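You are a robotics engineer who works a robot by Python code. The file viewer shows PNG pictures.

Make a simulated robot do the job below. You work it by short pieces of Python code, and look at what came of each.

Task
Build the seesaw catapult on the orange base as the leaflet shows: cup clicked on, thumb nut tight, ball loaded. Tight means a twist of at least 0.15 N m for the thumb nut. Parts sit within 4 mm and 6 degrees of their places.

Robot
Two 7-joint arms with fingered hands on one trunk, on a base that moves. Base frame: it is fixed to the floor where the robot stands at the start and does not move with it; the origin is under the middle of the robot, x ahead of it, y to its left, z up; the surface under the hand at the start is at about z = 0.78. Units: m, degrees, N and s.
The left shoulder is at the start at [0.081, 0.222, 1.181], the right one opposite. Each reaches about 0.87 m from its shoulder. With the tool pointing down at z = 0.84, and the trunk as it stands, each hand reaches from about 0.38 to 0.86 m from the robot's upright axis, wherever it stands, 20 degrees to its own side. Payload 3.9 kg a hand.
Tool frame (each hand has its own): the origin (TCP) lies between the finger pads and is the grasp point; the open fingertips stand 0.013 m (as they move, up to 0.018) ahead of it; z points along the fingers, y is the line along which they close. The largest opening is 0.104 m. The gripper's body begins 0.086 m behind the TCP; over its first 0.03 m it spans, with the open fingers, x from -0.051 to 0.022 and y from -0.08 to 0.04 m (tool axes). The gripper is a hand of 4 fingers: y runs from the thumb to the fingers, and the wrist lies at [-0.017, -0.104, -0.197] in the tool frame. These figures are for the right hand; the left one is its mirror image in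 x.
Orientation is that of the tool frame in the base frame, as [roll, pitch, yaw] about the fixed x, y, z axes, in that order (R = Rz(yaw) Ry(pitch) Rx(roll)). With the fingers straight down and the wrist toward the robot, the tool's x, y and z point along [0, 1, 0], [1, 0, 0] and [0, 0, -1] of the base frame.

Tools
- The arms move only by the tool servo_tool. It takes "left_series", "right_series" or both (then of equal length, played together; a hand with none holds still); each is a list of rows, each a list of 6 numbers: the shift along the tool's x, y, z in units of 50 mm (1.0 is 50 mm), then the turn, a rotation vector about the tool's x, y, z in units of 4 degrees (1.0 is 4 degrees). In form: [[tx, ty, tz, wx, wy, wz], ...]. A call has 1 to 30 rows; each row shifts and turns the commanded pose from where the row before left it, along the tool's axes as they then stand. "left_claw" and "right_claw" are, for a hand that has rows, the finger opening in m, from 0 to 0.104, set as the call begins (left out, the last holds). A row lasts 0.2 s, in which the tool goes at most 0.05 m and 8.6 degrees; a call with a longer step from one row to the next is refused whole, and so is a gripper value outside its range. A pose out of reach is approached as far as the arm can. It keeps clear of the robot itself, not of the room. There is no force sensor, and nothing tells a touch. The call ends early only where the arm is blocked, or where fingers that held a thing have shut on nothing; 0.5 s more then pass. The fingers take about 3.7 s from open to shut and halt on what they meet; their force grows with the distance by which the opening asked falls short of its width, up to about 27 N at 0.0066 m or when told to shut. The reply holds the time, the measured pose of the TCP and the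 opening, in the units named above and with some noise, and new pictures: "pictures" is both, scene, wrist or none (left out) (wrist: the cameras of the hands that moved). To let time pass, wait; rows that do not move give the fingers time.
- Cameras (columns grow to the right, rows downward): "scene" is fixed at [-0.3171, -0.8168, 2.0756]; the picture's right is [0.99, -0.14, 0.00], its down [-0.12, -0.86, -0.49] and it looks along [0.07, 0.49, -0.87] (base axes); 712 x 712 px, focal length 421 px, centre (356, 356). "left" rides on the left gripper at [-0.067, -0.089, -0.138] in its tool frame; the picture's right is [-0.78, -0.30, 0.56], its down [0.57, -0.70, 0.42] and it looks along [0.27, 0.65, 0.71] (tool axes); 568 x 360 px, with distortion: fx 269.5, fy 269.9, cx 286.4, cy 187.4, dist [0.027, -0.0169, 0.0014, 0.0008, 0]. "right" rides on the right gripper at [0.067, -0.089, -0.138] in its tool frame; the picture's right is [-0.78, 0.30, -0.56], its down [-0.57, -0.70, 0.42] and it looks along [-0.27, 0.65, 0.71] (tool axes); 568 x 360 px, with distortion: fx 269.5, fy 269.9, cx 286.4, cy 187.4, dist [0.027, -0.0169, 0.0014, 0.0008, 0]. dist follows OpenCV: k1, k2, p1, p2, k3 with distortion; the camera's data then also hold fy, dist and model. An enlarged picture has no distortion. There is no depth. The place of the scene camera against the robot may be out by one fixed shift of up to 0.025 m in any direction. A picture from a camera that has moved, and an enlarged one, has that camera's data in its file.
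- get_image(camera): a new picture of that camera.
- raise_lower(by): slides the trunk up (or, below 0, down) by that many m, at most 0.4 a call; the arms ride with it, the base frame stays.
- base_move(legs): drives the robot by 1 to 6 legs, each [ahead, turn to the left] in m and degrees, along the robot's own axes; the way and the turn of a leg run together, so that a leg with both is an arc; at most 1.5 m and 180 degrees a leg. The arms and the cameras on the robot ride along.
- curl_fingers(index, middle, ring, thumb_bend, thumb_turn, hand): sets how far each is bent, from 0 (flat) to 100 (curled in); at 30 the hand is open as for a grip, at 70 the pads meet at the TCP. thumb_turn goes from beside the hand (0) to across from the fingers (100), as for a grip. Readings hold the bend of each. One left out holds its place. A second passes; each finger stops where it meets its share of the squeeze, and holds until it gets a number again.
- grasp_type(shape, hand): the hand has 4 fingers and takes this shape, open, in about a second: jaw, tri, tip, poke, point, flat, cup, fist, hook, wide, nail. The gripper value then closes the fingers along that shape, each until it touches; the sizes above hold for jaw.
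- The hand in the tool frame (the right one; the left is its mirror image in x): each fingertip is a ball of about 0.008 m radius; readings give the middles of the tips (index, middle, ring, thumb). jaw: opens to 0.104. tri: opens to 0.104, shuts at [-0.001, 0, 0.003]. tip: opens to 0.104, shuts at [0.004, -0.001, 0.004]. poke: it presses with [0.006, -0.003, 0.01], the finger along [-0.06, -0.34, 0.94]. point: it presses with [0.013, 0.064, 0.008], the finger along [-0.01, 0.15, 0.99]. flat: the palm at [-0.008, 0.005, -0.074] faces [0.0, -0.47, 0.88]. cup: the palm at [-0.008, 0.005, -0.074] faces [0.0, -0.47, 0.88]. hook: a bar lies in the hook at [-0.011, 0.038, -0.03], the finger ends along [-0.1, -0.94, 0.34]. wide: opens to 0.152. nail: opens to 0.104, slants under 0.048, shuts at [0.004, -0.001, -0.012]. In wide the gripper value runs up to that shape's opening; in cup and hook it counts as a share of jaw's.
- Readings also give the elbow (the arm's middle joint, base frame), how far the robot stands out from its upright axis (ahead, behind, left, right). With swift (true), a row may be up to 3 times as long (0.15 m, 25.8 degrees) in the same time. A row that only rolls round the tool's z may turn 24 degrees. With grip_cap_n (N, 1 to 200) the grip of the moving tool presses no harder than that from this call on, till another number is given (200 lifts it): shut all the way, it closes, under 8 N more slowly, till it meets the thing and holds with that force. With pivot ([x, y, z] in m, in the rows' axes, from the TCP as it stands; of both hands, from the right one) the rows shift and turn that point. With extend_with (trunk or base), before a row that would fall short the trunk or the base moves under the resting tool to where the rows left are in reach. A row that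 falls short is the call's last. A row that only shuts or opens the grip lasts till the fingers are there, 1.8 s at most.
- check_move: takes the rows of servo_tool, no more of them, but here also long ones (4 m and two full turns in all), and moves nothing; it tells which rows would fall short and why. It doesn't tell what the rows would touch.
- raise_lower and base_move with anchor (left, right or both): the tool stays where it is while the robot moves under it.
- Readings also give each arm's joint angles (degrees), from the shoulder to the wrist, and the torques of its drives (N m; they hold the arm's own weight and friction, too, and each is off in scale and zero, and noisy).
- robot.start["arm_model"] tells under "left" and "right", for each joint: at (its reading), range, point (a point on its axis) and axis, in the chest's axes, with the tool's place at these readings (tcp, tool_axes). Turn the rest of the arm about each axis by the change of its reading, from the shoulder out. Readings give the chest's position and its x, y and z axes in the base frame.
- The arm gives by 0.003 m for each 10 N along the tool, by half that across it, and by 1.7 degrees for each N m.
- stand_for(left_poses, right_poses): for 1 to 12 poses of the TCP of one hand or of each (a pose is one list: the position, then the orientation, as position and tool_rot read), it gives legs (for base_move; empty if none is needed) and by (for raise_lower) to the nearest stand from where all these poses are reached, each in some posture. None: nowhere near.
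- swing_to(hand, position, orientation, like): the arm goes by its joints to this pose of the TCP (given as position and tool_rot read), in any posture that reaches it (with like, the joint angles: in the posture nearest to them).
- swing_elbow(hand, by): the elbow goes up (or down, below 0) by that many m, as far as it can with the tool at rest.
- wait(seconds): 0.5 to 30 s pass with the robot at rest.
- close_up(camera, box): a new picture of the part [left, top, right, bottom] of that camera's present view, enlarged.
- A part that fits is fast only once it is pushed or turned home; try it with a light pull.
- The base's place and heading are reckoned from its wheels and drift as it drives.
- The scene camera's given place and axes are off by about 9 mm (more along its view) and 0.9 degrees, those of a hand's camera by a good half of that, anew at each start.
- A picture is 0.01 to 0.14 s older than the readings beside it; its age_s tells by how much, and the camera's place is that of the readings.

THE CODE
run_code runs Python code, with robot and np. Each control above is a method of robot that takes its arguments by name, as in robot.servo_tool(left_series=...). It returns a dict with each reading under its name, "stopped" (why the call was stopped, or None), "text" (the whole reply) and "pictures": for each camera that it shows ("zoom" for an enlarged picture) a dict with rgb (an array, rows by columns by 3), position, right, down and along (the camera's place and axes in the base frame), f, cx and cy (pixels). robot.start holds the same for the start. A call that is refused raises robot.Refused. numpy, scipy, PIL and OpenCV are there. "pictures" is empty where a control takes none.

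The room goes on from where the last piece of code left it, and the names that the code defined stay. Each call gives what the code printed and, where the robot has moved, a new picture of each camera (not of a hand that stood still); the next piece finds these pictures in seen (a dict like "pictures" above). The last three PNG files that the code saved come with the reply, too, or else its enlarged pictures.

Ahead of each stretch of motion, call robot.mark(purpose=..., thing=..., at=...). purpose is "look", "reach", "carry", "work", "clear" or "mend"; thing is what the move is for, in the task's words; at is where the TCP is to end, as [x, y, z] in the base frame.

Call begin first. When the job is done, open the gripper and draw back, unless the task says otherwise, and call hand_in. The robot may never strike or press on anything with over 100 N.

Request:
begin()

```text
The code runs in /workdir/runs/start0.
time: 0.0
left_position: [0.5463, 0.1886, 1.0601]
left_tool_rot: [180.0, 0.1, 90.0]
left_opening: 0.1038
left_shape: jaw
left_bend: [30.0, 30.0, 30.0, 30.0, 98.0]
left_fingertips: [[-0.0121, 0.0588, 0.0033], [0.0114, 0.0599, 0.0041], [0.0352, 0.0605, 0.0006], [-0.0001, -0.0597, 0.001]]
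left_joint angles: [33.5, 24.7, -11.4, 125.4, 21.8, -114.6, 32.8]
left_joint torques: [12.79, 3.31, 4.44, 5.1, -0.78, 0.65, 0.06]
left_elbow: [0.2663, 0.3164, 0.978]
right_position: [0.5199, -0.3142, 1.1172]
right_tool_rot: [-180.0, -0.1, 90.1]
right_opening: 0.1039
right_shape: jaw
right_bend: [30.0, 30.0, 30.0, 30.0, 98.0]
right_fingertips: [[0.012, 0.0591, 0.0019], [-0.01, 0.0597, 0.0039], [-0.0351, 0.0591, -0.0001], [0.0002, -0.0602, 0.0013]]
right_joint angles: [21.8, 80.4, 2.3, 129.1, 71.8, -87.0, 44.1]
right_joint torques: [9.32, 10.15, 6.5, 0.17, -1.16, 0.45, 0.06]
right_elbow: [0.1512, -0.5028, 1.1506]
trunk travel left (down, up): [-0.63, 0.31]
robot x, y, heading: [0.0018, -0.0017, -0.3]
stands out: [0.623, 0.235, 0.389, 0.577]
chest position: [0.0002, -0.0005, 1.1768]
chest axes: [[1.0, 0.0, -0.0002], [0.0, 1.0, 0.0001], [0.0002, -0.0001, 1.0]]
at 0 s; pictures: scene, right, left
```

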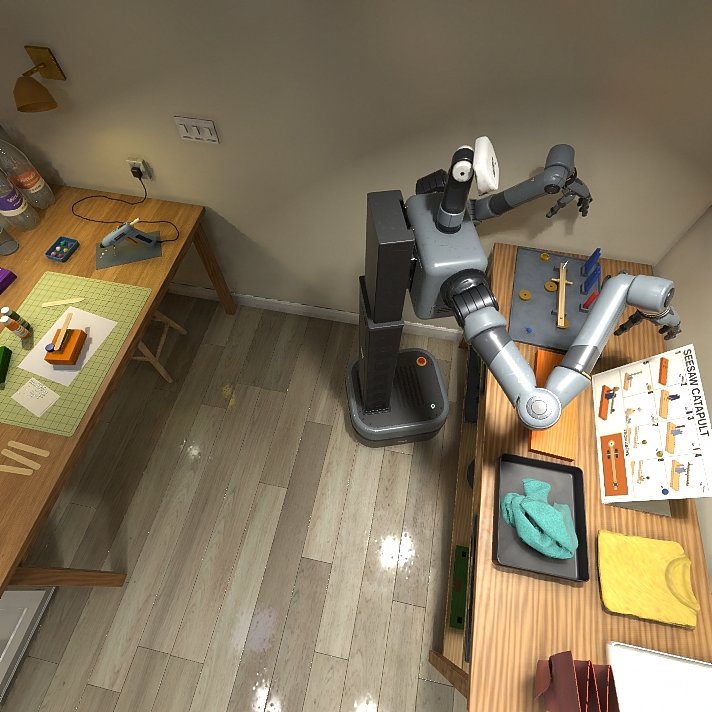

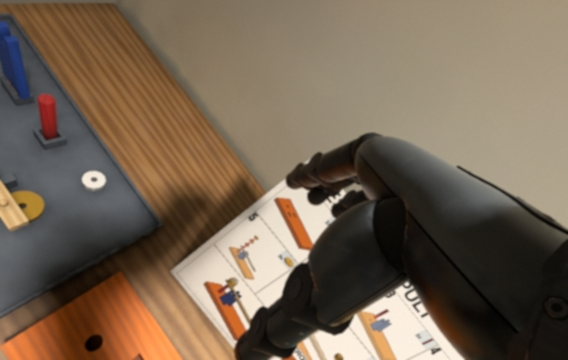

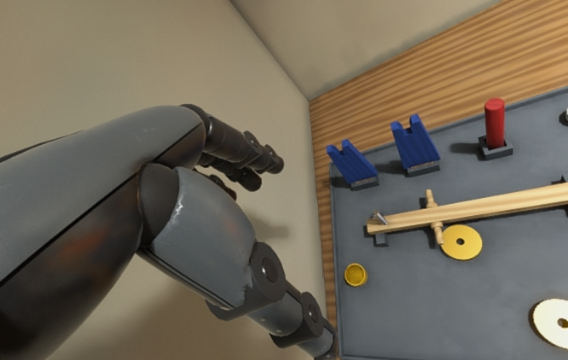

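```python
from PIL import Image
import cv2
def save(p,name,rot=0):
    im=Image.fromarray(p['rgb'].astype('uint8'))
    if rot: im=im.rotate(rot,expand=True,resample=Image.BICUBIC)
    im.save(name)
r=robot.close_up(camera='scene',box=[585,335,712,510])
z=r['pictures']['zoom'];print(z['rgb'].shape,{k:v for k,v in z.items() if k!='rgb'})
save(z,'a.png',90)
r=robot.close_up(camera='scene',box=[500,235,625,360])
save(r['pictures']['zoom'],'b.png')
print(r['text'])
print({k:v for k,v in robot.start.items() if k not in('pictures','text')})
```

```text
(712, 712, 3) {'position': array([-0.3171, -0.8168,  2.0756]), 'right': array([ 0.9897, -0.1433,  0.    ]), 'down': array([-0.1246, -0.8611, -0.4929]), 'along': array([ 0.0706,  0.4878, -0.8701]), 'f': 1714.1, 'cx': -736.4, 'cy': 85.4, 'age_s': 0.039}
5.70 times; it has an f, cx and cy of its own
{'stopped': None, 'time': 0.0, 'left_position': [0.5463, 0.1886, 1.0601], 'left_tool_rot': [180.0, 0.1, 90.0], 'left_opening': 0.1038, 'left_shape': 'jaw', 'left_bend': [30.0, 30.0, 30.0, 30.0, 98.0], 'left_fingertips': [[-0.0121, 0.0588, 0.0033], [0.0114, 0.0599, 0.0041], [0.0352, 0.0605, 0.0006], [-0.0001, -0.0597, 0.001]], 'left_joint angles': [33.5, 24.7, -11.4, 125.4, 21.8, -114.6, 32.8], 'left_joint torques': [12.79, 3.31, 4.44, 5.1, -0.78, 0.65, 0.06], 'left_elbow': [0.2663, 0.3164, 0.978], 'right_position': [0.5199, -0.3142, 1.1172], 'right_tool_rot': [-180.0, -0.1, 90.1], 'right_opening': 0.1039, 'right_shape': 'jaw', 'right_bend': [30.0, 30.0, 30.0, 30.0, 98.0], 'right_fingertips': [[0.012, 0.0591, 0.0019], [-0.01, 0.0597, 0.0039], [-0.0351, 0.0591, -0.0001], [0.0002, -0.0602, 0.0013]], 'right_joint angles': [21.8, 80.4, 2.3, 129.1, 71.8, -87.0, 44.1], 'right_joint torques': [9.32, 10.15, 6.5, 0.17, -1.16, 0.45, 0.06], 'right_elbow':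 [0.1512, -0.5028, 1.1506], 'trunk travel left (down, up)': [-0.63, 0.31], 'robot x, y, heading': [0.0018, -0.0017, -0.3], 'stands out': [0.623, 0.235, 0.389, 0.577], 'chest position': [0.0002, -0.0005, 1.1768], 'chest axes': [[1.0, 0.0, -0.0002], [0.0, 1.0, 0.0001], [0.0002, -0.0001, 1.0]], 'arm_model': {'left': {'at': [33.5, 24.75, -11.44, 125.44, 21.81, -114.58, 32.79], 'range': [[-66.0, 170.0], [-23.0, 147.0], [-147.0, 147.0], [2.0, 144.0], [-164.0, 164.0], [-115.0, 115.0], [-172.0, 172.0]], 'point': [[0.0698, 0.1536, 0.0001], [0.0811, 0.2221, 0.0033], [0.1286, 0.2542, -0.0618], [0.2642, 0.3189, -0.2007], [0.3311, 0.2683, -0.125], [0.4412, 0.2059, 0.0787], [0.4743, 0.2059, 0.0348]], 'axis': [[0.0, -0.9554, -0.2955], [0.8338, -0.1631, 0.5275], [-0.5473, -0.3699, 0.7508], [-0.0941, -0.8642, -0.4943], [-0.3602, 0.4925, -0.7923], [-0.4322, -0.8407, -0.3261], [-0.602, -0.0002, 0.7985]], 'slides': [False, False, False, False, False, False, False], 'tcp': [0.5457, 0.1891, -0.1178], 'tool_axes': [[-0.0003, 1.0, 0.0001], [1.0, 0.0003, 0.0003], [0.0003, 0.0001, -1.0]]}, 'right': {'at': [21.8, 80.42, 2.33, 129.06, 71.81, -87.01, 44.08], 'range': [[-66.0, 170.0], [-23.0, 147.0], [-147.0, 147.0], [2.0, 144.0], [-164.0, 164.0], [-115.0, 115.0], [-172.0, 172.0]], 'point': [[0.0698, -0.1535, 0.0001], [0.0774, -0.2225, 0.0015], [0.092, -0.3073, -0.0103], [0.1531, -0.5019, -0.026], [0.24, -0.4468, 0.0207], [0.4143, -0.33, 0.1369], [0.4474, -0.33, 0.093]], 'axis': [[0.0, -0.9553, 0.2956], [-0.9284, -0.1098, -0.355], [0.1673, -0.9765, -0.1356], [-0.3692, -0.1896, 0.9098], [0.6044, 0.6947, 0.39], [0.5555, -0.7184, 0.4188], [0.6018, -0.0002, -0.7986]], 'slides': [False, False, False, False, False, False, False], 'tcp': [0.5187, -0.3132, -0.0596], 'tool_axes': [[0.0001, 1.0, -0.0002], [1.0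, -0.0001, 0.0], [0.0, -0.0002, -1.0]]}}}
at 0 s; pictures: a.png, b.png
```

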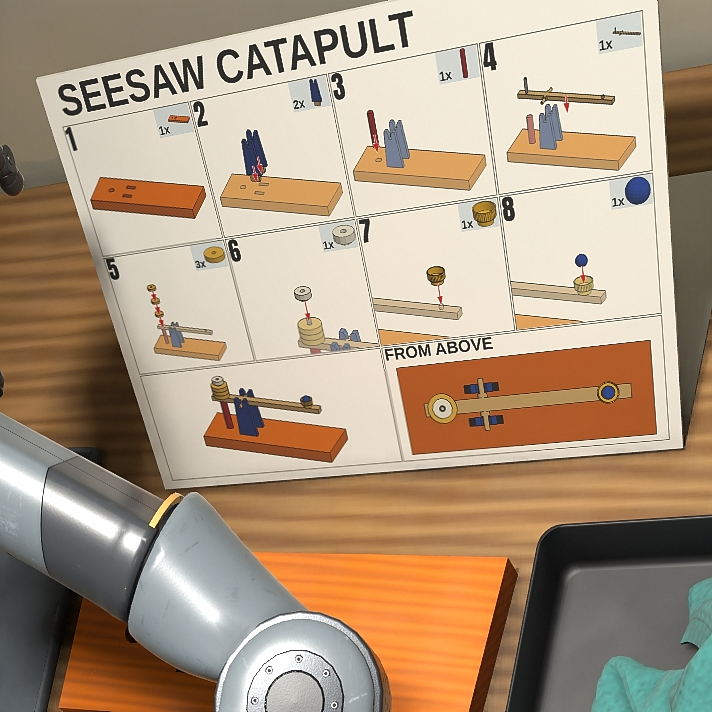

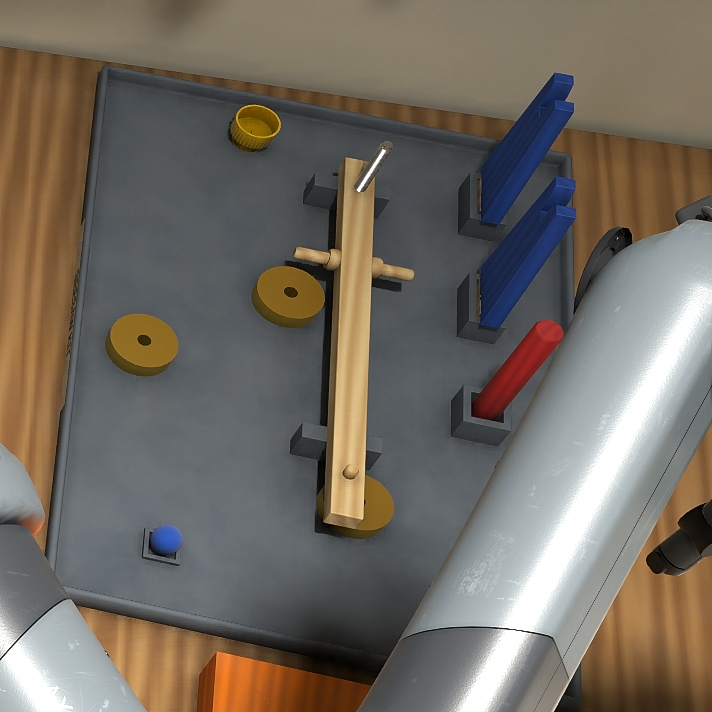

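```python
def zoom(cam,box,name=None,rot=0,up=1):
    r=robot.close_up(camera=cam,box=[int(b) for b in box])
    z=r['pictures']['zoom']
    if name:
        im=Image.fromarray(z['rgb'].astype('uint8'))
        if rot: im=im.rotate(rot,expand=True,resample=Image.BICUBIC)
        if up!=1: im=im.resize((int(im.width*up),int(im.height*up)),Image.LANCZOS)
        im.save(name)
    return z
zoom('scene',[615,350,695,430],'a.png',90,1.5)
zoom('scene',[620,420,700,500],'b.png',90,1.5)
zoom('scene',[575,380,700,505],'c.png',90,2);
```

```text
at 0 s; pictures: a.png, b.png, c.png
```

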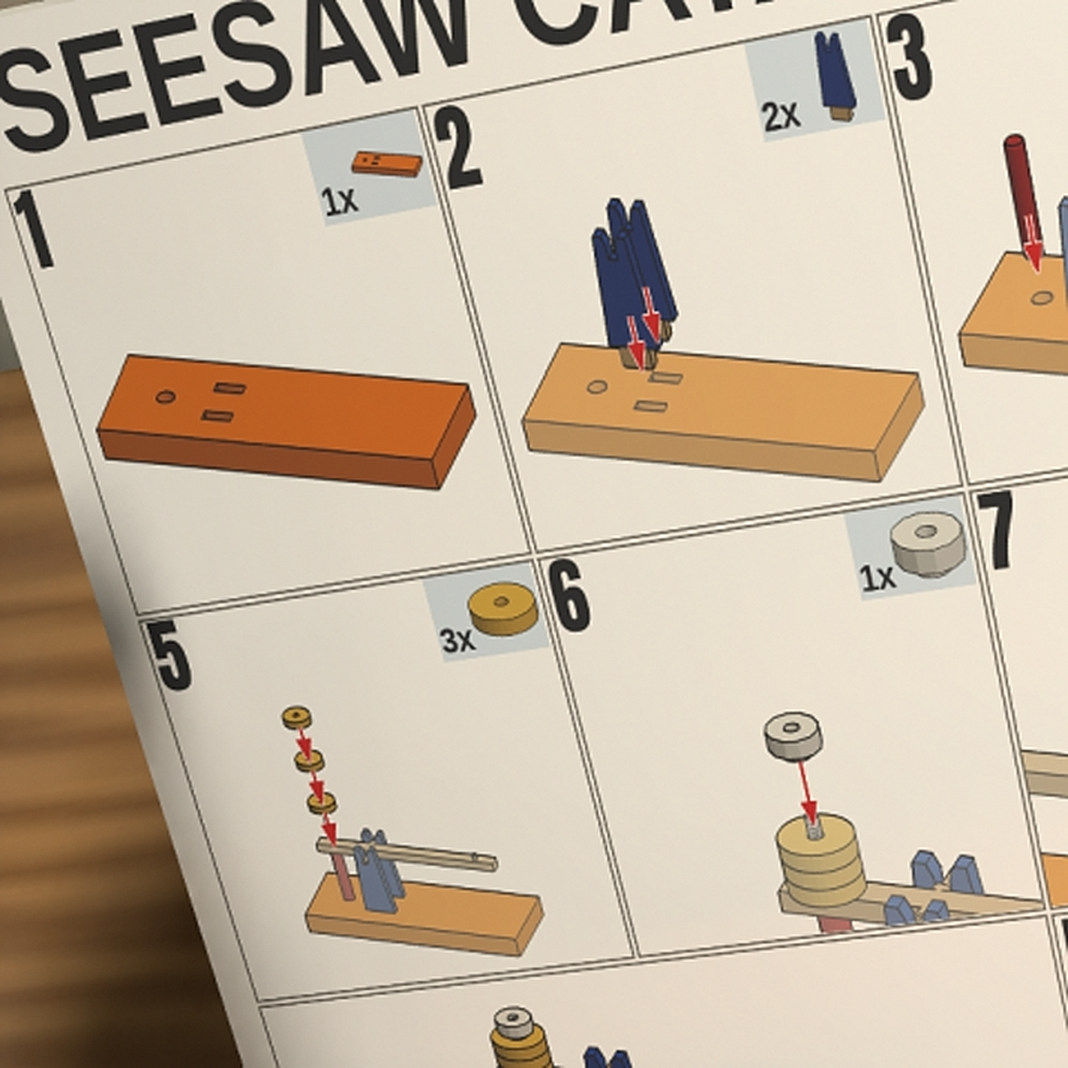

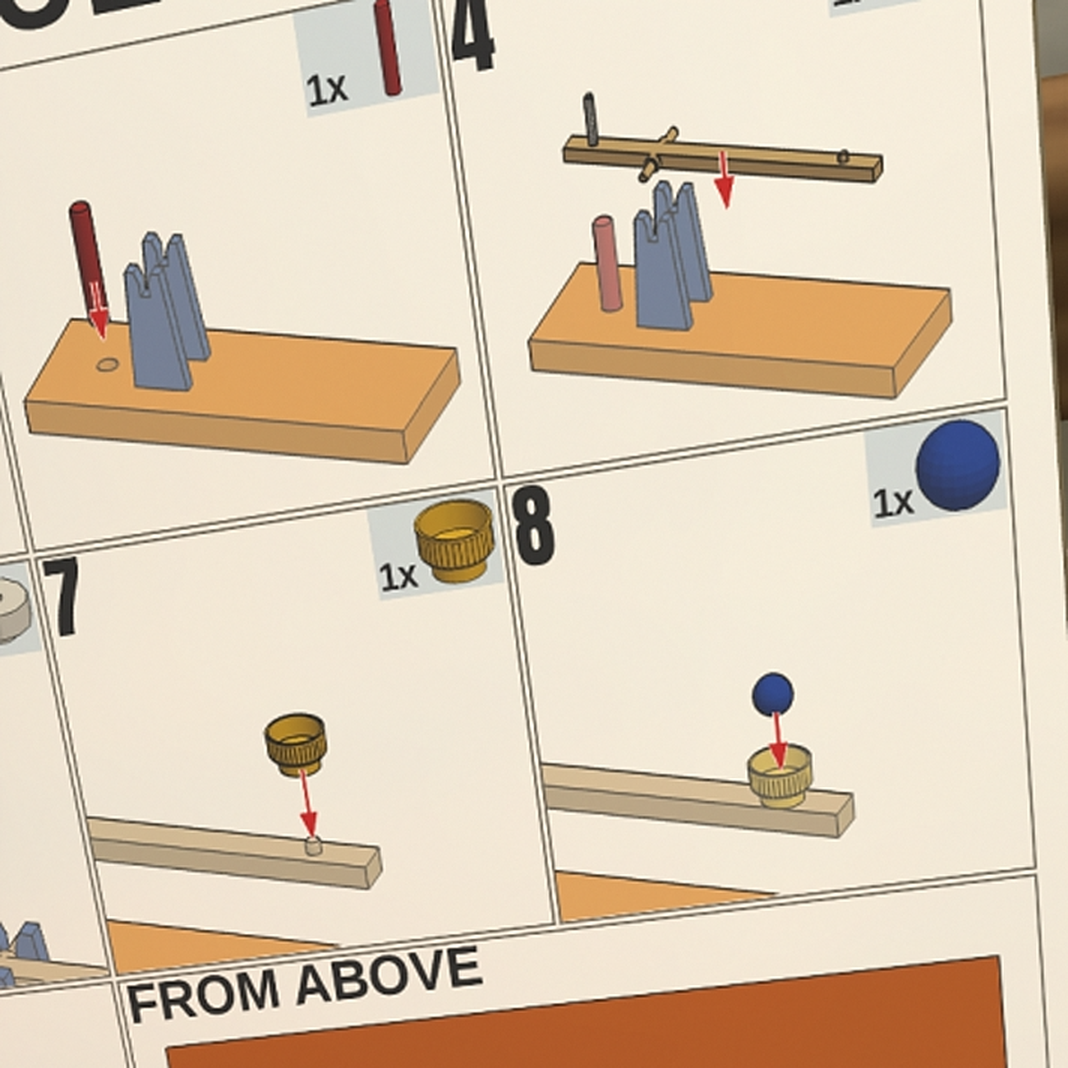

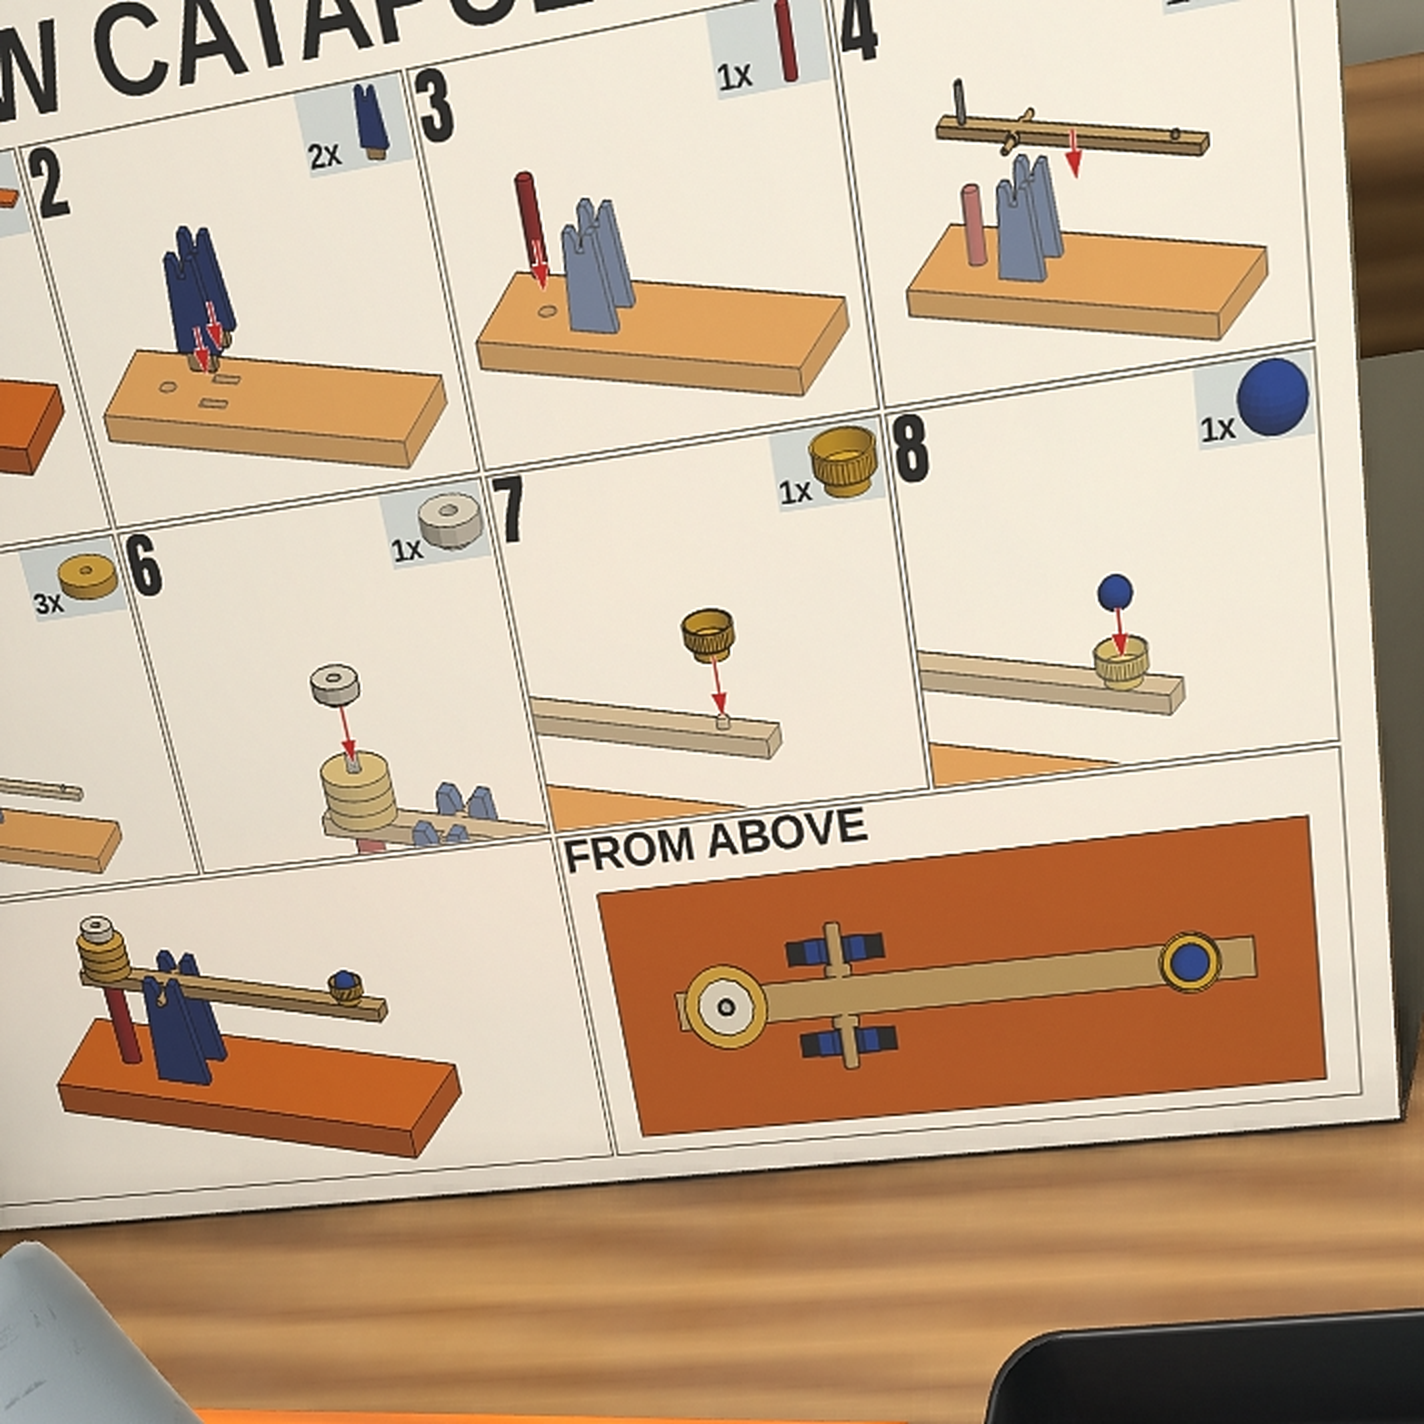

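```python
S0={k:v for k,v in robot.start['pictures'].items()}
for k in S0: print(k,{a:b for a,b in S0[k].items() if a!='rgb'})
zl1=zoom('left',[310,70,568,328],'a.png',0,1.5)
print({a:b for a,b in zl1.items() if a!='rgb'},zl1['rgb'].shape)
zr1=zoom('right',[0,0,200,200],'b.png',0,1.5)
zr2=zoom('right',[0,160,200,360],'c.png',0,1.5)
```

```text
scene {'position': array([-0.3171, -0.8168,  2.0756]), 'right': array([ 0.9897, -0.1433,  0.    ]), 'down': array([-0.1246, -0.8611, -0.4929]), 'along': array([ 0.0706,  0.4878, -0.8701]), 'f': 421.3, 'cx': 356.0, 'cy': 356.0, 'age_s': 0.039}
right {'position': array([ 0.4285, -0.2456,  1.2556]), 'right': array([ 0.2967, -0.776 ,  0.5565]), 'down': array([-0.7016, -0.5726, -0.4241]), 'along': array([ 0.6479, -0.2646, -0.7144]), 'f': 269.5, 'cx': 286.4, 'cy': 187.4, 'fy': 269.9, 'dist': array([ 0.027 , -0.0169,  0.0014,  0.0008,  0.    ]), 'model': 'radial', 'age_s': 0.015}
left {'position': array([0.4579, 0.1207, 1.1972]), 'right': array([-0.2962, -0.7756, -0.5574]), 'down': array([-0.7006,  0.5731, -0.4251]), 'along': array([ 0.6492,  0.2647, -0.7132]), 'f': 269.5, 'cx': 286.4, 'cy': 187.4, 'fy': 269.9, 'dist': array([ 0.027 , -0.0169,  0.0014,  0.0008,  0.    ]), 'model': 'radial', 'age_s': 0.03}
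{'position': array([0.4579, 0.1207, 1.1972]), 'right': array([-0.2962, -0.7756, -0.5574]), 'down': array([-0.7006,  0.5731, -0.4251]), 'along': array([ 0.6492,  0.2647, -0.7132]), 'f': 376.1, 'cx': 146.6, 'cy': 163.0, 'age_s': 0.03} (357, 568, 3)
at 0 s; pictures: a.png, b.png, c.png
```

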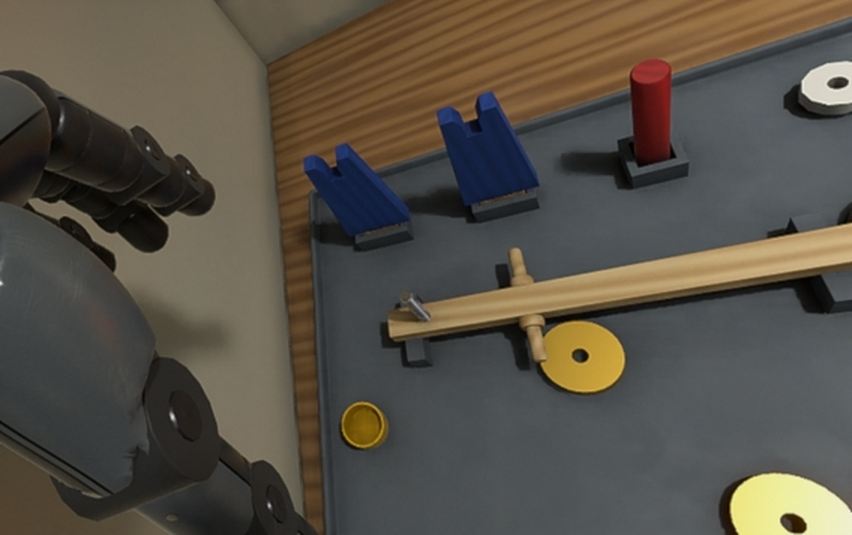

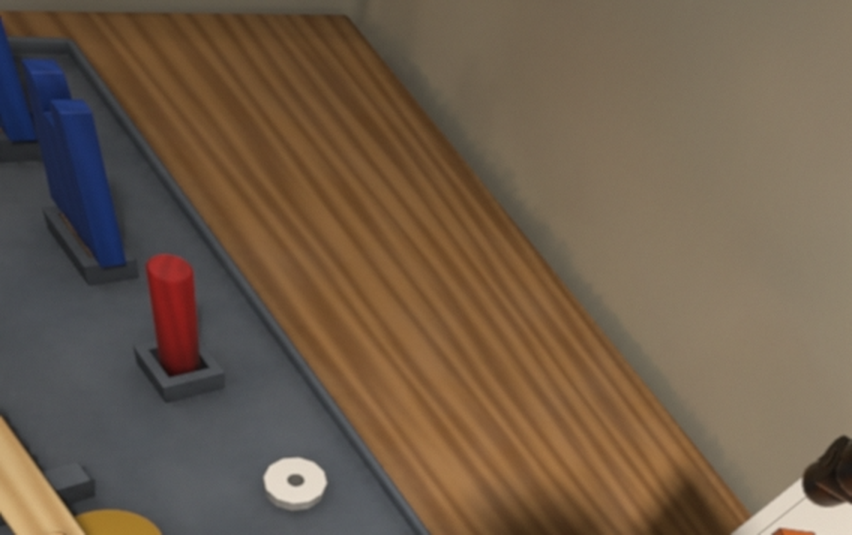

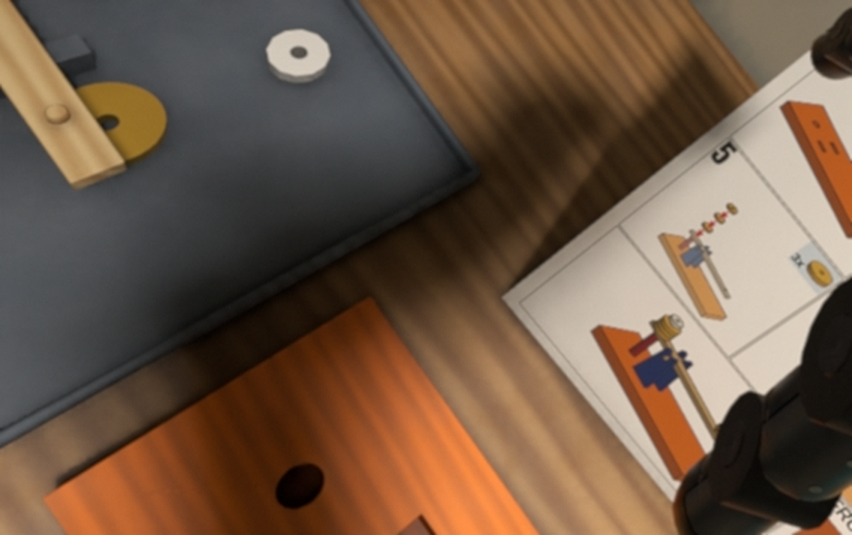

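```python
from scipy.spatial.transform import Rotation as Ro
from scipy.optimize import least_squares
np.set_printoptions(precision=4,suppress=True,linewidth=150)
def camR(p):
    M=np.array([p['right'],p['down'],p['along']]).T
    u,s,vt=np.linalg.svd(M);return u@vt
def nray(p,u,v):
    if 'dist' in p and p['dist'] is not None:
        K=np.array([[p['f'],0,p['cx']],[0,p.get('fy',p['f']),p['cy']],[0,0,1]])
        x,y=cv2.undistortPoints(np.array([[[u,v]]],float),K,np.array(p['dist']))[0,0]
    else: x,y=(u-p['cx'])/p['f'],(v-p['cy'])/p['f']
    return np.array([x,y,1.])
def ray(p,u,v):
    d=camR(p)@nray(p,u,v);return np.array(p['position']),d/np.linalg.norm(d)
def onz(p,u,v,z):
    o,d=ray(p,u,v);return o+d*(z-o[2])/d[2]
def tri(*obs):
    A=np.zeros((3,3));b=np.zeros(3);rs=[ray(*o) for o in obs]
    for o,d in rs:
        M=np.eye(3)-np.outer(d,d);A+=M;b+=M@o
    x=np.linalg.solve(A,b)
    return x,[round(np.linalg.norm(np.cross(x-o,d))*1000,1) for o,d in rs]
zs1=zoom('scene',[500,235,625,360])
print('post top',tri((zs1,548,332),(zl1,651/1.5,71/1.5),(zr1,169/1.5,266/1.5)), tri((zl1,651/1.5,71/1.5),(zr1,169/1.5,266/1.5)))
print('nut',tri((zl1,838/1.5,83/1.5),(zr1,295/1.5,480/1.5)))
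print('cup',tri((zs1,258,123),(zl1,363/1.5,425/1.5)))
print('w1',tri((zs1,291,292),(zl1,580/1.5,355/1.5)))
print('w2',tri((zs1,144,340),(zl1,793/1.5,522/1.5)))
print('stud top',tri((zs1,386,147),(zl1,408/1.5,299/1.5)))
print('peg',tri((zs1,351,470),(zr2,57/1.5,112/1.5)))
for n,(u,v) in dict(hole=(300,486),c1=(371,297),c2=(46,496)).items(): print(n,onz(zr2,u/1.5,v/1.5,0.81))
for n,(u,v) in dict(ball=(166,540),c2=(218,653)).items(): print(n,onz(zs1,u,v,0.81))
```

```text
post top (array([ 0.6458, -0.0311,  0.8943]), [np.float64(6.1), np.float64(3.4), np.float64(9.1)]) (array([ 0.6475, -0.0331,  0.8873]), [np.float64(5.5), np.float64(5.5)])
nut (array([ 0.6221, -0.1208,  0.8077]), [np.float64(5.4), np.float64(5.4)])
cup (array([0.5836, 0.2146, 0.8334]), [np.float64(3.2), np.float64(3.2)])
w1 (array([0.5623, 0.0828, 0.8172]), [np.float64(2.3), np.float64(2.3)])
w2 (array([0.4558, 0.0605, 0.8122]), [np.float64(3.7), np.float64(3.7)])
stud top (array([0.6184, 0.1411, 0.8849]), [np.float64(0.1), np.float64(0.1)])
peg (array([ 0.5191, -0.0862,  0.8557]), [np.float64(3.5), np.float64(3.5)])
hole [ 0.4417 -0.2592  0.81  ]
c1 [ 0.5233 -0.2335  0.81  ]
c2 [ 0.4074 -0.1816  0.81  ]
ball [ 0.4142 -0.0894  0.81  ]
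c2 [ 0.4174 -0.173   0.81  ]
at 0 s; pictures: 010_zoom.png
```

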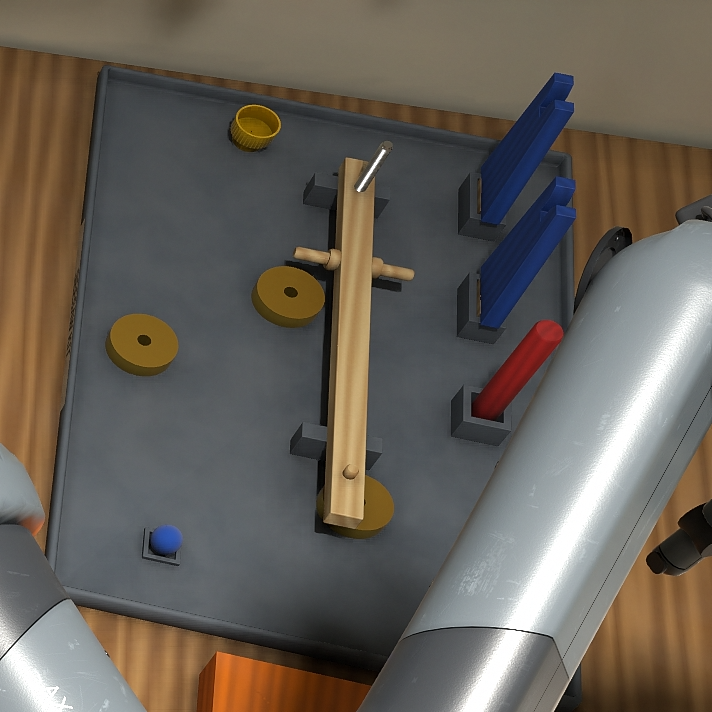

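```python
def proj(p,X):
    X=np.atleast_2d(X);c=(X-np.array(p['position']))@camR(p)
    x=c[:,0]/c[:,2];y=c[:,1]/c[:,2]
    if p.get('dist') is not None:
        k1,k2,p1,p2,k3=p['dist'];r2=x*x+y*y;k=1+k1*r2+k2*r2*r2
        x,y=x*k+2*p1*x*y+p2*(r2+2*x*x),y*k+p1*(r2+2*y*y)+2*p2*x*y
    return np.stack([p['f']*x+p['cx'],p.get('fy',p['f'])*y+p['cy']],1)
def ortho(p,x0,x1,y0,y1,z,res,name=None,grid=0.05):
    # picture: up = +x, left = +y
    xs=np.arange(x1,x0,-res);ys=np.arange(y1,y0,-res)
    Y,X=np.meshgrid(ys,xs)
    uv=proj(p,np.stack([X.ravel(),Y.ravel(),np.full(X.size,z)],1)).astype('float32')
    im=cv2.remap(p['rgb'].astype('uint8'),uv[:,0].reshape(X.shape),uv[:,1].reshape(X.shape),cv2.INTER_CUBIC)
    if grid:
        for x in np.arange(np.ceil(x0/grid)*grid,x1,grid):
            r=int(round((x1-x)/res));cv2.line(im,(0,r),(im.shape[1],r),(0,255,0),1);cv2.putText(im,'%.3f'%x,(0,r-2),0,0.4,(255,255,255),1)
        for y in np.arange(np.ceil(y0/grid)*grid,y1,grid):
            c=int(round((y1-y)/res));cv2.line(im,(c,0),(c,im.shape[0]),(0,255,0),1);cv2.putText(im,'%.3f'%y,(c+2,12),0,0.4,(255,255,255),1)
    if name: Image.fromarray(im).save(name)
    return im
zs0=zoom('scene',[440,225,712,530])
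ortho(zs0,0.15,0.95,-0.75,0.45,0.78,0.001,'a.png',0.1);
zs2=zoom('scene',[500,340,625,465],'b.png',0,1.5)
```

```text
at 0 s; pictures: a.png, b.png
```

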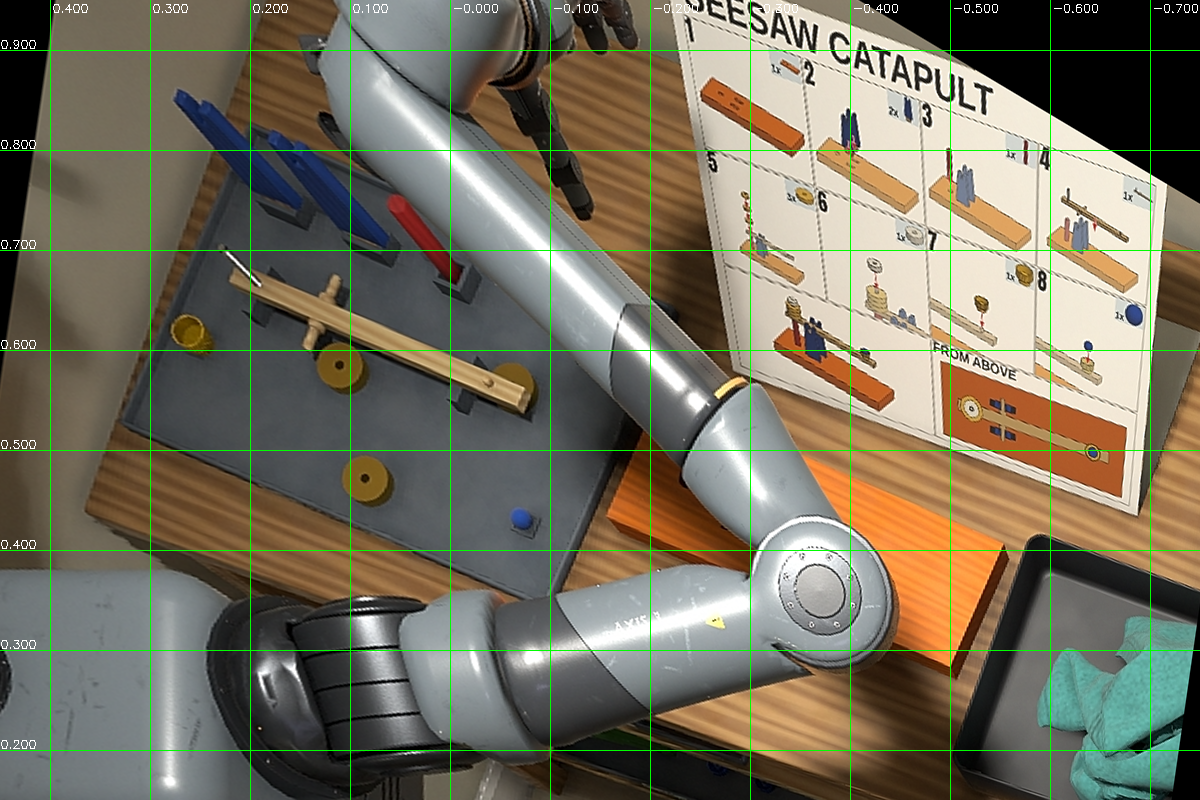

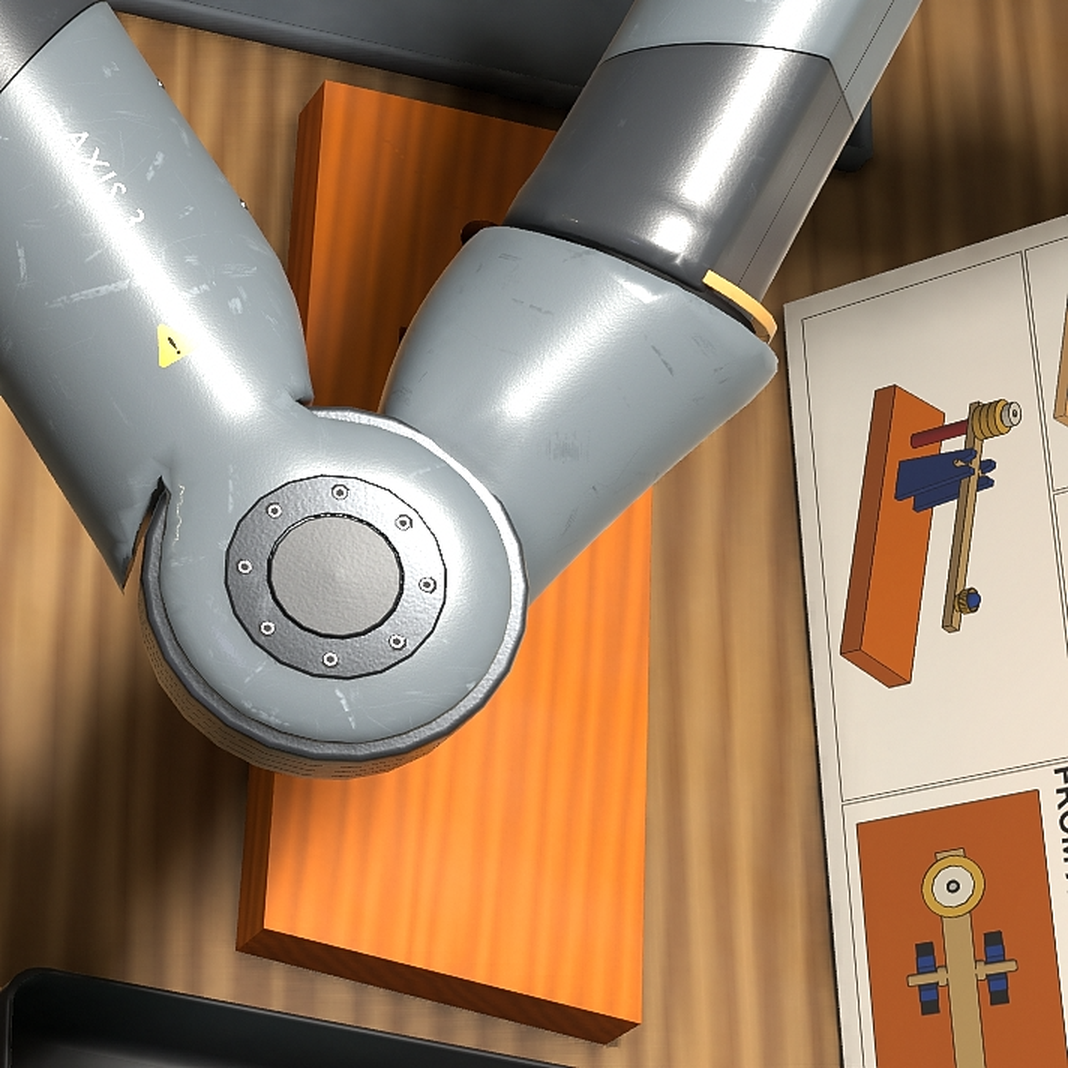

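```python
for i in range(4):
    r=robot.get_image(camera='left');p=r['pictures']['left'];print(p['position'],p['right'],p['along'])
print([k for k in r],r['text'])
TH=np.radians(-23);U=np.array([np.cos(TH),np.sin(TH),0]);V=np.array([-np.sin(TH),np.cos(TH),0]);Z=np.array([0,0,1.])
TM=np.array([U,V,Z]).T
def W(u,v,z): return TM@np.array([u,v,z])
def T(p): return np.asarray(p)@TM
def rpy(a): return Ro.from_euler('xyz',a,degrees=True).as_matrix()
def torpy(R): return Ro.from_matrix(R).as_euler('xyz',degrees=True)
def rot(ax,deg): ax=np.array(ax,float);return Ro.from_rotvec(ax/np.linalg.norm(ax)*np.radians(deg)).as_matrix()
def down(yaw): return rpy([180,0,67+yaw])   # yaw relative to the table
ST=dict(robot.start)
def pose(h,s=None):
    s=s or ST
    return np.array(s[h+'_position']),rpy(s[h+'_tool_rot'])
def torows(p0,R0,poses):
    rows=[]
    for p,R in poses:
        rows.append([float(x) for x in np.r_[R0.T@(p-p0)/0.05,np.degrees(Ro.from_matrix(R0.T@R).as_rotvec())/4]])
        p0,R0=p,R
    return rows
def chk(h,poses):
    r=robot.check_move(**{h+'_series':torows(*pose(h),poses)});return r['text']
for n,p in dict(up1=(0.715,0.135,0.88),up2=(0.68,0.05,0.88),post=(0.645,-0.03,0.88),hole=(0.44,-0.26,.81),cup=(0.59,0.23,0.8),w2=(0.456,0.06,0.8),nut=(0.63,-0.12,.8),ball=(0.41,-0.09,.8),lefth=pose('left')[0],righth=pose('right')[0]).items(): print(n,T(p))
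print(chk('right',[(np.array([0.715,0.135,0.98]),down(0)),(np.array([0.715,0.135,0.875]),down(0))]))
print(chk('left',[(np.array([0.715,0.135,0.98]),down(0)),(np.array([0.715,0.135,0.875]),down(0)),(np.array([0.715,0.135,0.98]),down(0)),(np.array([0.44,-0.32,0.95]),down(0)),(np.array([0.44,-0.32,0.87]),down(0)),(np.array([0.39,-0.30,0.87]),down(0))]))
print(robot.stand_for(left_poses=[[0.715,0.135,0.875,180,0,67],[0.44,-0.32,0.87,180,0,67],[0.39,-0.30,0.87,180,0,67]])['text'])
print(robot.stand_for(right_poses=[[0.715,0.135,0.875,180,0,67],[0.44,-0.32,0.87,180,0,67],[0.39,-0.30,0.87,180,0,67]])['text'])
```

```text
[0.4579 0.1207 1.1972] [-0.2962 -0.7756 -0.5574] [ 0.6492  0.2647 -0.7132]
[0.4579 0.1207 1.1972] [-0.2962 -0.7756 -0.5574] [ 0.6492  0.2647 -0.7132]
[0.4579 0.1207 1.1972] [-0.2962 -0.7756 -0.5574] [ 0.6492  0.2647 -0.7132]
[0.4579 0.1207 1.1972] [-0.2962 -0.7756 -0.5574] [ 0.6492  0.2647 -0.7132]
['stopped', 'text', 'taken', 'pictures'] taken
up1 [0.6054 0.4036 0.88  ]
up2 [0.6064 0.3117 0.88  ]
post [0.6054 0.2244 0.88  ]
hole [ 0.5066 -0.0674  0.81  ]
cup [0.4532 0.4422 0.8   ]
w2 [0.3963 0.2334 0.8   ]
nut [0.6268 0.1357 0.8   ]
ball [0.4126 0.0774 0.8   ]
lefth [0.4292 0.3871 1.0601]
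righth [ 0.6013 -0.0861  1.1172]
right hand would fall short: row 1, 2 (row 1: the arm would meet the other arm; short by 0.052 m and 2.0 degrees; no clear posture reaches the last pose from here; it does with the base 0.1 m ahead and 0.0 to the left and the trunk moved by -0.3; it does with the tool turned by [28.0, -12.0, 0.0] degrees about the base axes; with extend_with the robot looks for a place from which the rows are in reach)
right fingertips at the last pose, as now bent (base frame): [[0.774, 0.123, 0.872], [0.766, 0.101, 0.871], [0.755, 0.08, 0.875], [0.66, 0.159, 0.873]]
every row is in reach
left fingertips at the last pose, as now bent (base frame): [[0.439, -0.333, 0.865], [0.449, -0.312, 0.864], [0.459, -0.29, 0.868], [0.334, -0.276, 0.867]]
legs: [[0.0, -15.0]]
by: 0.0
legs: [[0.0, 63.4], [0.1677, 0.0], [0.0, -63.4]]
by: -0.1
at 0 s; pictures: scene
```

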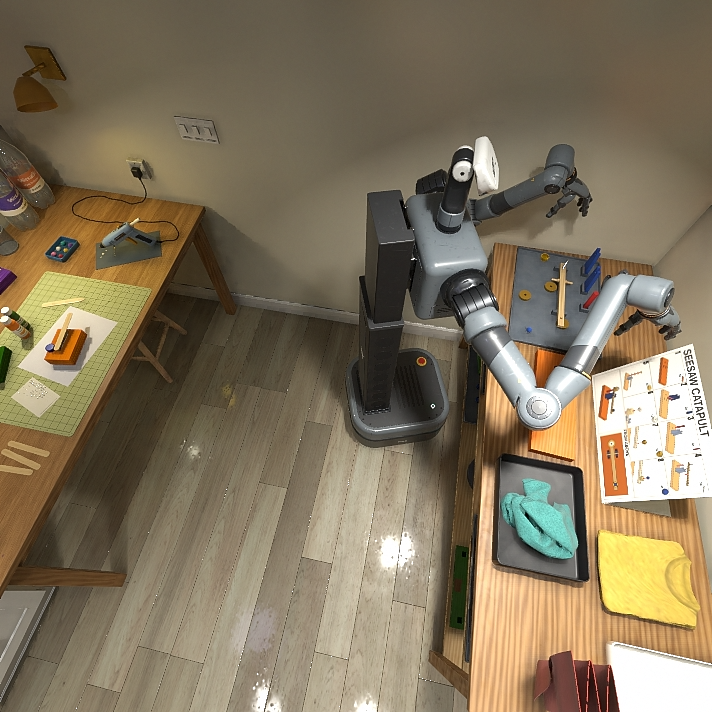

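```python
AM=robot.start['arm_model']
def _rod(a,t):
    K=np.array([[0,-a[2],a[1]],[a[2],0,-a[0]],[-a[1],a[0],0]]);return np.eye(3)+np.sin(t)*K+(1-np.cos(t))*K@K
def fk(h,q):
    m=AM[h];R=np.eye(3);t=np.zeros(3);pts=[];axs=[]
    for i in range(7):
        a=np.array(m['axis'][i]);a=a/np.linalg.norm(a);p=np.array(m['point'][i])
        pts.append(R@p+t);axs.append(R@a)
        Ri=_rod(a,np.radians(q[i]-m['at'][i]));t=R@(p-Ri@p)+t;R=R@Ri
    return R@np.array(m['tcp'])+t,R@np.array(m['tool_axes']).T,np.array(pts),np.array(axs)
def ik(h,p,R,q0,head=0,cz=1.177,it=80):
    C=rot(Z,head);p=C.T@(p-np.array([0,0,cz]));R=C.T@R
    rg=np.array(AM[h]['range']);q=np.array(q0,float)
    for k in range(it):
        pp,RR,pts,axs=fk(h,q)
        e=np.r_[p-pp,0.3*Ro.from_matrix(R@RR.T).as_rotvec()]
        J=np.vstack([np.cross(axs,pp-pts).T,0.3*axs.T])
        Jp=J.T@np.linalg.inv(J@J.T+1e-4*np.eye(6))
        g=np.exp(-(q-rg[:,0])/12)-np.exp(-(rg[:,1]-q)/12)
        dq=np.degrees(Jp@e)+((np.eye(7)-Jp@J)@g*15 if k<it-8 else 0)
        dq*=min(1,15/np.abs(dq).max());q=np.clip(q+dq,rg[:,0],rg[:,1])
    return q,np.linalg.norm(e),np.minimum(q-rg[:,0],rg[:,1]-q).min(),C@pts[3]+[0,0,cz]
ql=ST['left_joint angles'];qr=ST['right_joint angles']
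for head,cz in[(0,1.177),(-23,1.177),(-23,1.27)]:
    print('== head',head,cz)
    for h,n,p,yaw in[('left','up1',(0.61,0.41,0.87),0),('left','slot',(0.53,-0.125,0.87),0),('left','slotN',(0.48,-0.125,0.95),0),('left','stud',(0.505,-0.065,0.98),-30),('left','w2',(0.40,0.25,0.8),0),('left','cup',(0.45,0.45,0.8),0),('left','peg',(0.505,-0.335,0.93),-60),
      ('right','beam',(0.52,0.2,0.83),0),('right','beamP',(0.505,-0.25,0.9),0),('right','nut',(0.63,0.13,0.8),30),('right','stud',(0.505,-0.065,0.97),-40),('right','stud',(0.505,-0.065,0.97),0),('right','stud',(0.505,-0.065,0.97),90),('right','stud',(0.505,-0.065,0.97),150),('right','cup',(0.45,0.45,0.8),60)]:
        q,e,m,el=ik(h,W(*p),down(yaw),ql if h=='left' else qr,head,cz)
        print(h,n,yaw,q.round(0),'err %.4f margin %.0f'%(e,m),T(el).round(2))
```

```text
== head 0 1.177
left up1 0 [ 45.  27. -32.  75.  39. -64.  11.] err 0.0000 margin 50 [0.16 0.41 1.02]
left slot 0 [ 87.  -8. -92.  75.  45. -69.  92.] err 0.0000 margin 15 [0.28 0.2  1.14]
left slotN 0 [ 97.   0. -87.  93.  53. -77.  98.] err 0.0000 margin 23 [0.29 0.23 1.2 ]
left stud -30 [ 78.  12. -71. 101.  49. -70.  52.] err 0.0000 margin 35 [0.27 0.31 1.13]
left w2 0 [  3.  28. -40. 123.   7. -73.  28.] err 0.0000 margin 21 [-0.03  0.36  0.91]
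left cup 0 [ 13.  36. -19. 103.  36. -64.   5.] err 0.0000 margin 41 [0.   0.41 0.95]
left peg -60 [113. -23. -89.  40. 107. -39.  10.] err 0.2534 margin 0 [0.26 0.1  1.22]
right beam 0 [ 61.  36. -82. 105.  29. -90. 110.] err 0.0000 margin 25 [ 0.44 -0.16  1.08]
right beamP 0 [-33.  36.  18. 144.  25. -79.  33.] err 0.0000 margin 0 [ 0.09 -0.39  0.98]
right nut 30 [ 38.  43. -56.  96.  26. -60.  56.] err 0.0000 margin 48 [ 0.39 -0.25  1.02]
right stud -40 [ 85.  87. -93. 144.  63. -99. 142.] err 0.0266 margin 0 [ 0.38 -0.35  1.26]
right stud 0 [  5.  68. -17. 144.  32. -98.  79.] err 0.0460 margin 0 [ 0.3  -0.4   1.07]
right stud 90 [ -1.  80.   5. 131. 103. -67. -29.] err 0.0000 margin 13 [ 0.29 -0.43  1.13]
right stud 150 [ 49.  83. -44. 112. 129. -90. -87.] err 0.0000 margin 25 [ 0.38 -0.37  1.19]
right cup 60 [ 73.  -0. -88.  57.  46. -44.  54.] err 0.0000 margin 23 [0.37 0.01 1.08]
== head -23 1.177
left up1 0 [ 14.  42.  -2.  98.  37. -71.  11.] err 0.0000 margin 44 [0.17 0.41 0.98]
left slot 0 [ 55.  14. -70.  95.  18. -91.  84.] err 0.0000 margin 24 [0.33 0.22 1.02]
left slotN 0 [ 78.  25. -80. 113.  42. -94. 103.] err 0.0000 margin 21 [0.38 0.24 1.14]
left stud -30 [ 56.  34. -57. 121.  39. -85.  55.] err 0.0000 margin 23 [0.33 0.32 1.06]
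left w2 0 [-26.  28. -17. 137.   3. -69.  26.] err 0.0000 margin 7 [-0.04  0.35  0.94]
left cup 0 [-18.  34.  13. 117.  38. -65.   0.] err 0.0000 margin 27 [0.01 0.39 0.95]
left peg -60 [ 90.  -3. -82.  66.  68. -48.  35.] err 0.0000 margin 20 [0.35 0.09 1.16]
right beam 0 [ 75.   5. -90.  81.  36. -79. 103.] err 0.0000 margin 28 [ 0.36 -0.16  1.1 ]
right beamP 0 [  7.  64. -24. 133.  31. -73.  53.] err 0.0000 margin 11 [ 0.12 -0.48  1.04]
right nut 30 [ 62.  15. -76.  70.  37. -50.  51.] err 0.0000 margin 38 [ 0.35 -0.22  1.05]
right stud -40 [ 108.   51. -105.  128.   71.  -87.  139.] err 0.0000 margin 16 [ 0.34 -0.32  1.31]
right stud 0 [ 59.  58. -65. 134.  40. -88.  86.] err 0.0000 margin 10 [ 0.3  -0.42  1.13]
right stud 90 [ 51.  57. -42. 115.  96. -72. -30.] err 0.0000 margin 29 [ 0.28 -0.42  1.11]
right stud 150 [ 84.  48. -74.  89. 131. -91. -94.] err 0.0000 margin 24 [ 0.35 -0.34  1.21]
right cup 60 [ 92. -23. -83.   2.  98. -37.  -7.] err 0.3471 margin 0 [ 0.29 -0.01  1.15]
== head -23 1.27
left up1 0 [ 12.  37.  -6.  88.  33. -60.   8.] err 0.0000 margin 55 [0.16 0.39 1.05]
left slot 0 [ 45.   9. -72.  84.   8. -81.  83.] err 0.0000 margin 32 [0.29 0.21 1.07]
left slotN 0 [ 46.  11. -70. 101.  10. -96.  83.] err 0.0000 margin 19 [0.3  0.22 1.08]
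left stud -30 [ 38.  25. -56. 114.  21. -81.  45.] err 0.0000 margin 30 [0.27 0.3  1.07]
left w2 0 [-25.  34. -24. 122.  -3. -52.  37.] err 0.0000 margin 22 [-0.03  0.37  1.04]
left cup 0 [-18.  33.   5. 105.  35. -51.  -1.] err 0.0000 margin 39 [0.01 0.38 1.03]
left peg -60 [ 83.  -9. -90.  56.  64. -39.  34.] err 0.0000 margin 14 [0.33 0.08 1.21]
right beam 0 [ 63.  -2. -93.  66.  26. -71. 101.] err 0.0000 margin 21 [ 0.32 -0.14  1.13]
right beamP 0 [  4.  59. -34. 123.  19. -62.  55.] err 0.0000 margin 21 [ 0.11 -0.46  1.11]
right nut 30 [ 59.   6. -84.  52.  35. -37.  52.] err 0.0000 margin 29 [ 0.33 -0.18  1.12]
right stud -40 [  87.   46. -102.  122.   54.  -91.  141.] err 0.0000 margin 22 [ 0.36 -0.33  1.3 ]
right stud 0 [ 40.  49. -63. 126.  20. -85.  79.] err 0.0000 margin 18 [ 0.26 -0.4   1.13]
right stud 90 [ 42.  52. -46. 112.  87. -67. -35.] err 0.0000 margin 32 [ 0.27 -0.41  1.15]
right stud 150 [ 74.  43. -75.  85. 122. -86. -97.] err 0.0000 margin 29 [ 0.35 -0.34  1.25]
right cup 60 [  78.  -23. -129.   30.   85.  -23.   46.] err 0.2986 margin 0 [ 0.28 -0.05  1.15]
at 0 s; pictures: none, as the robot has not moved
```

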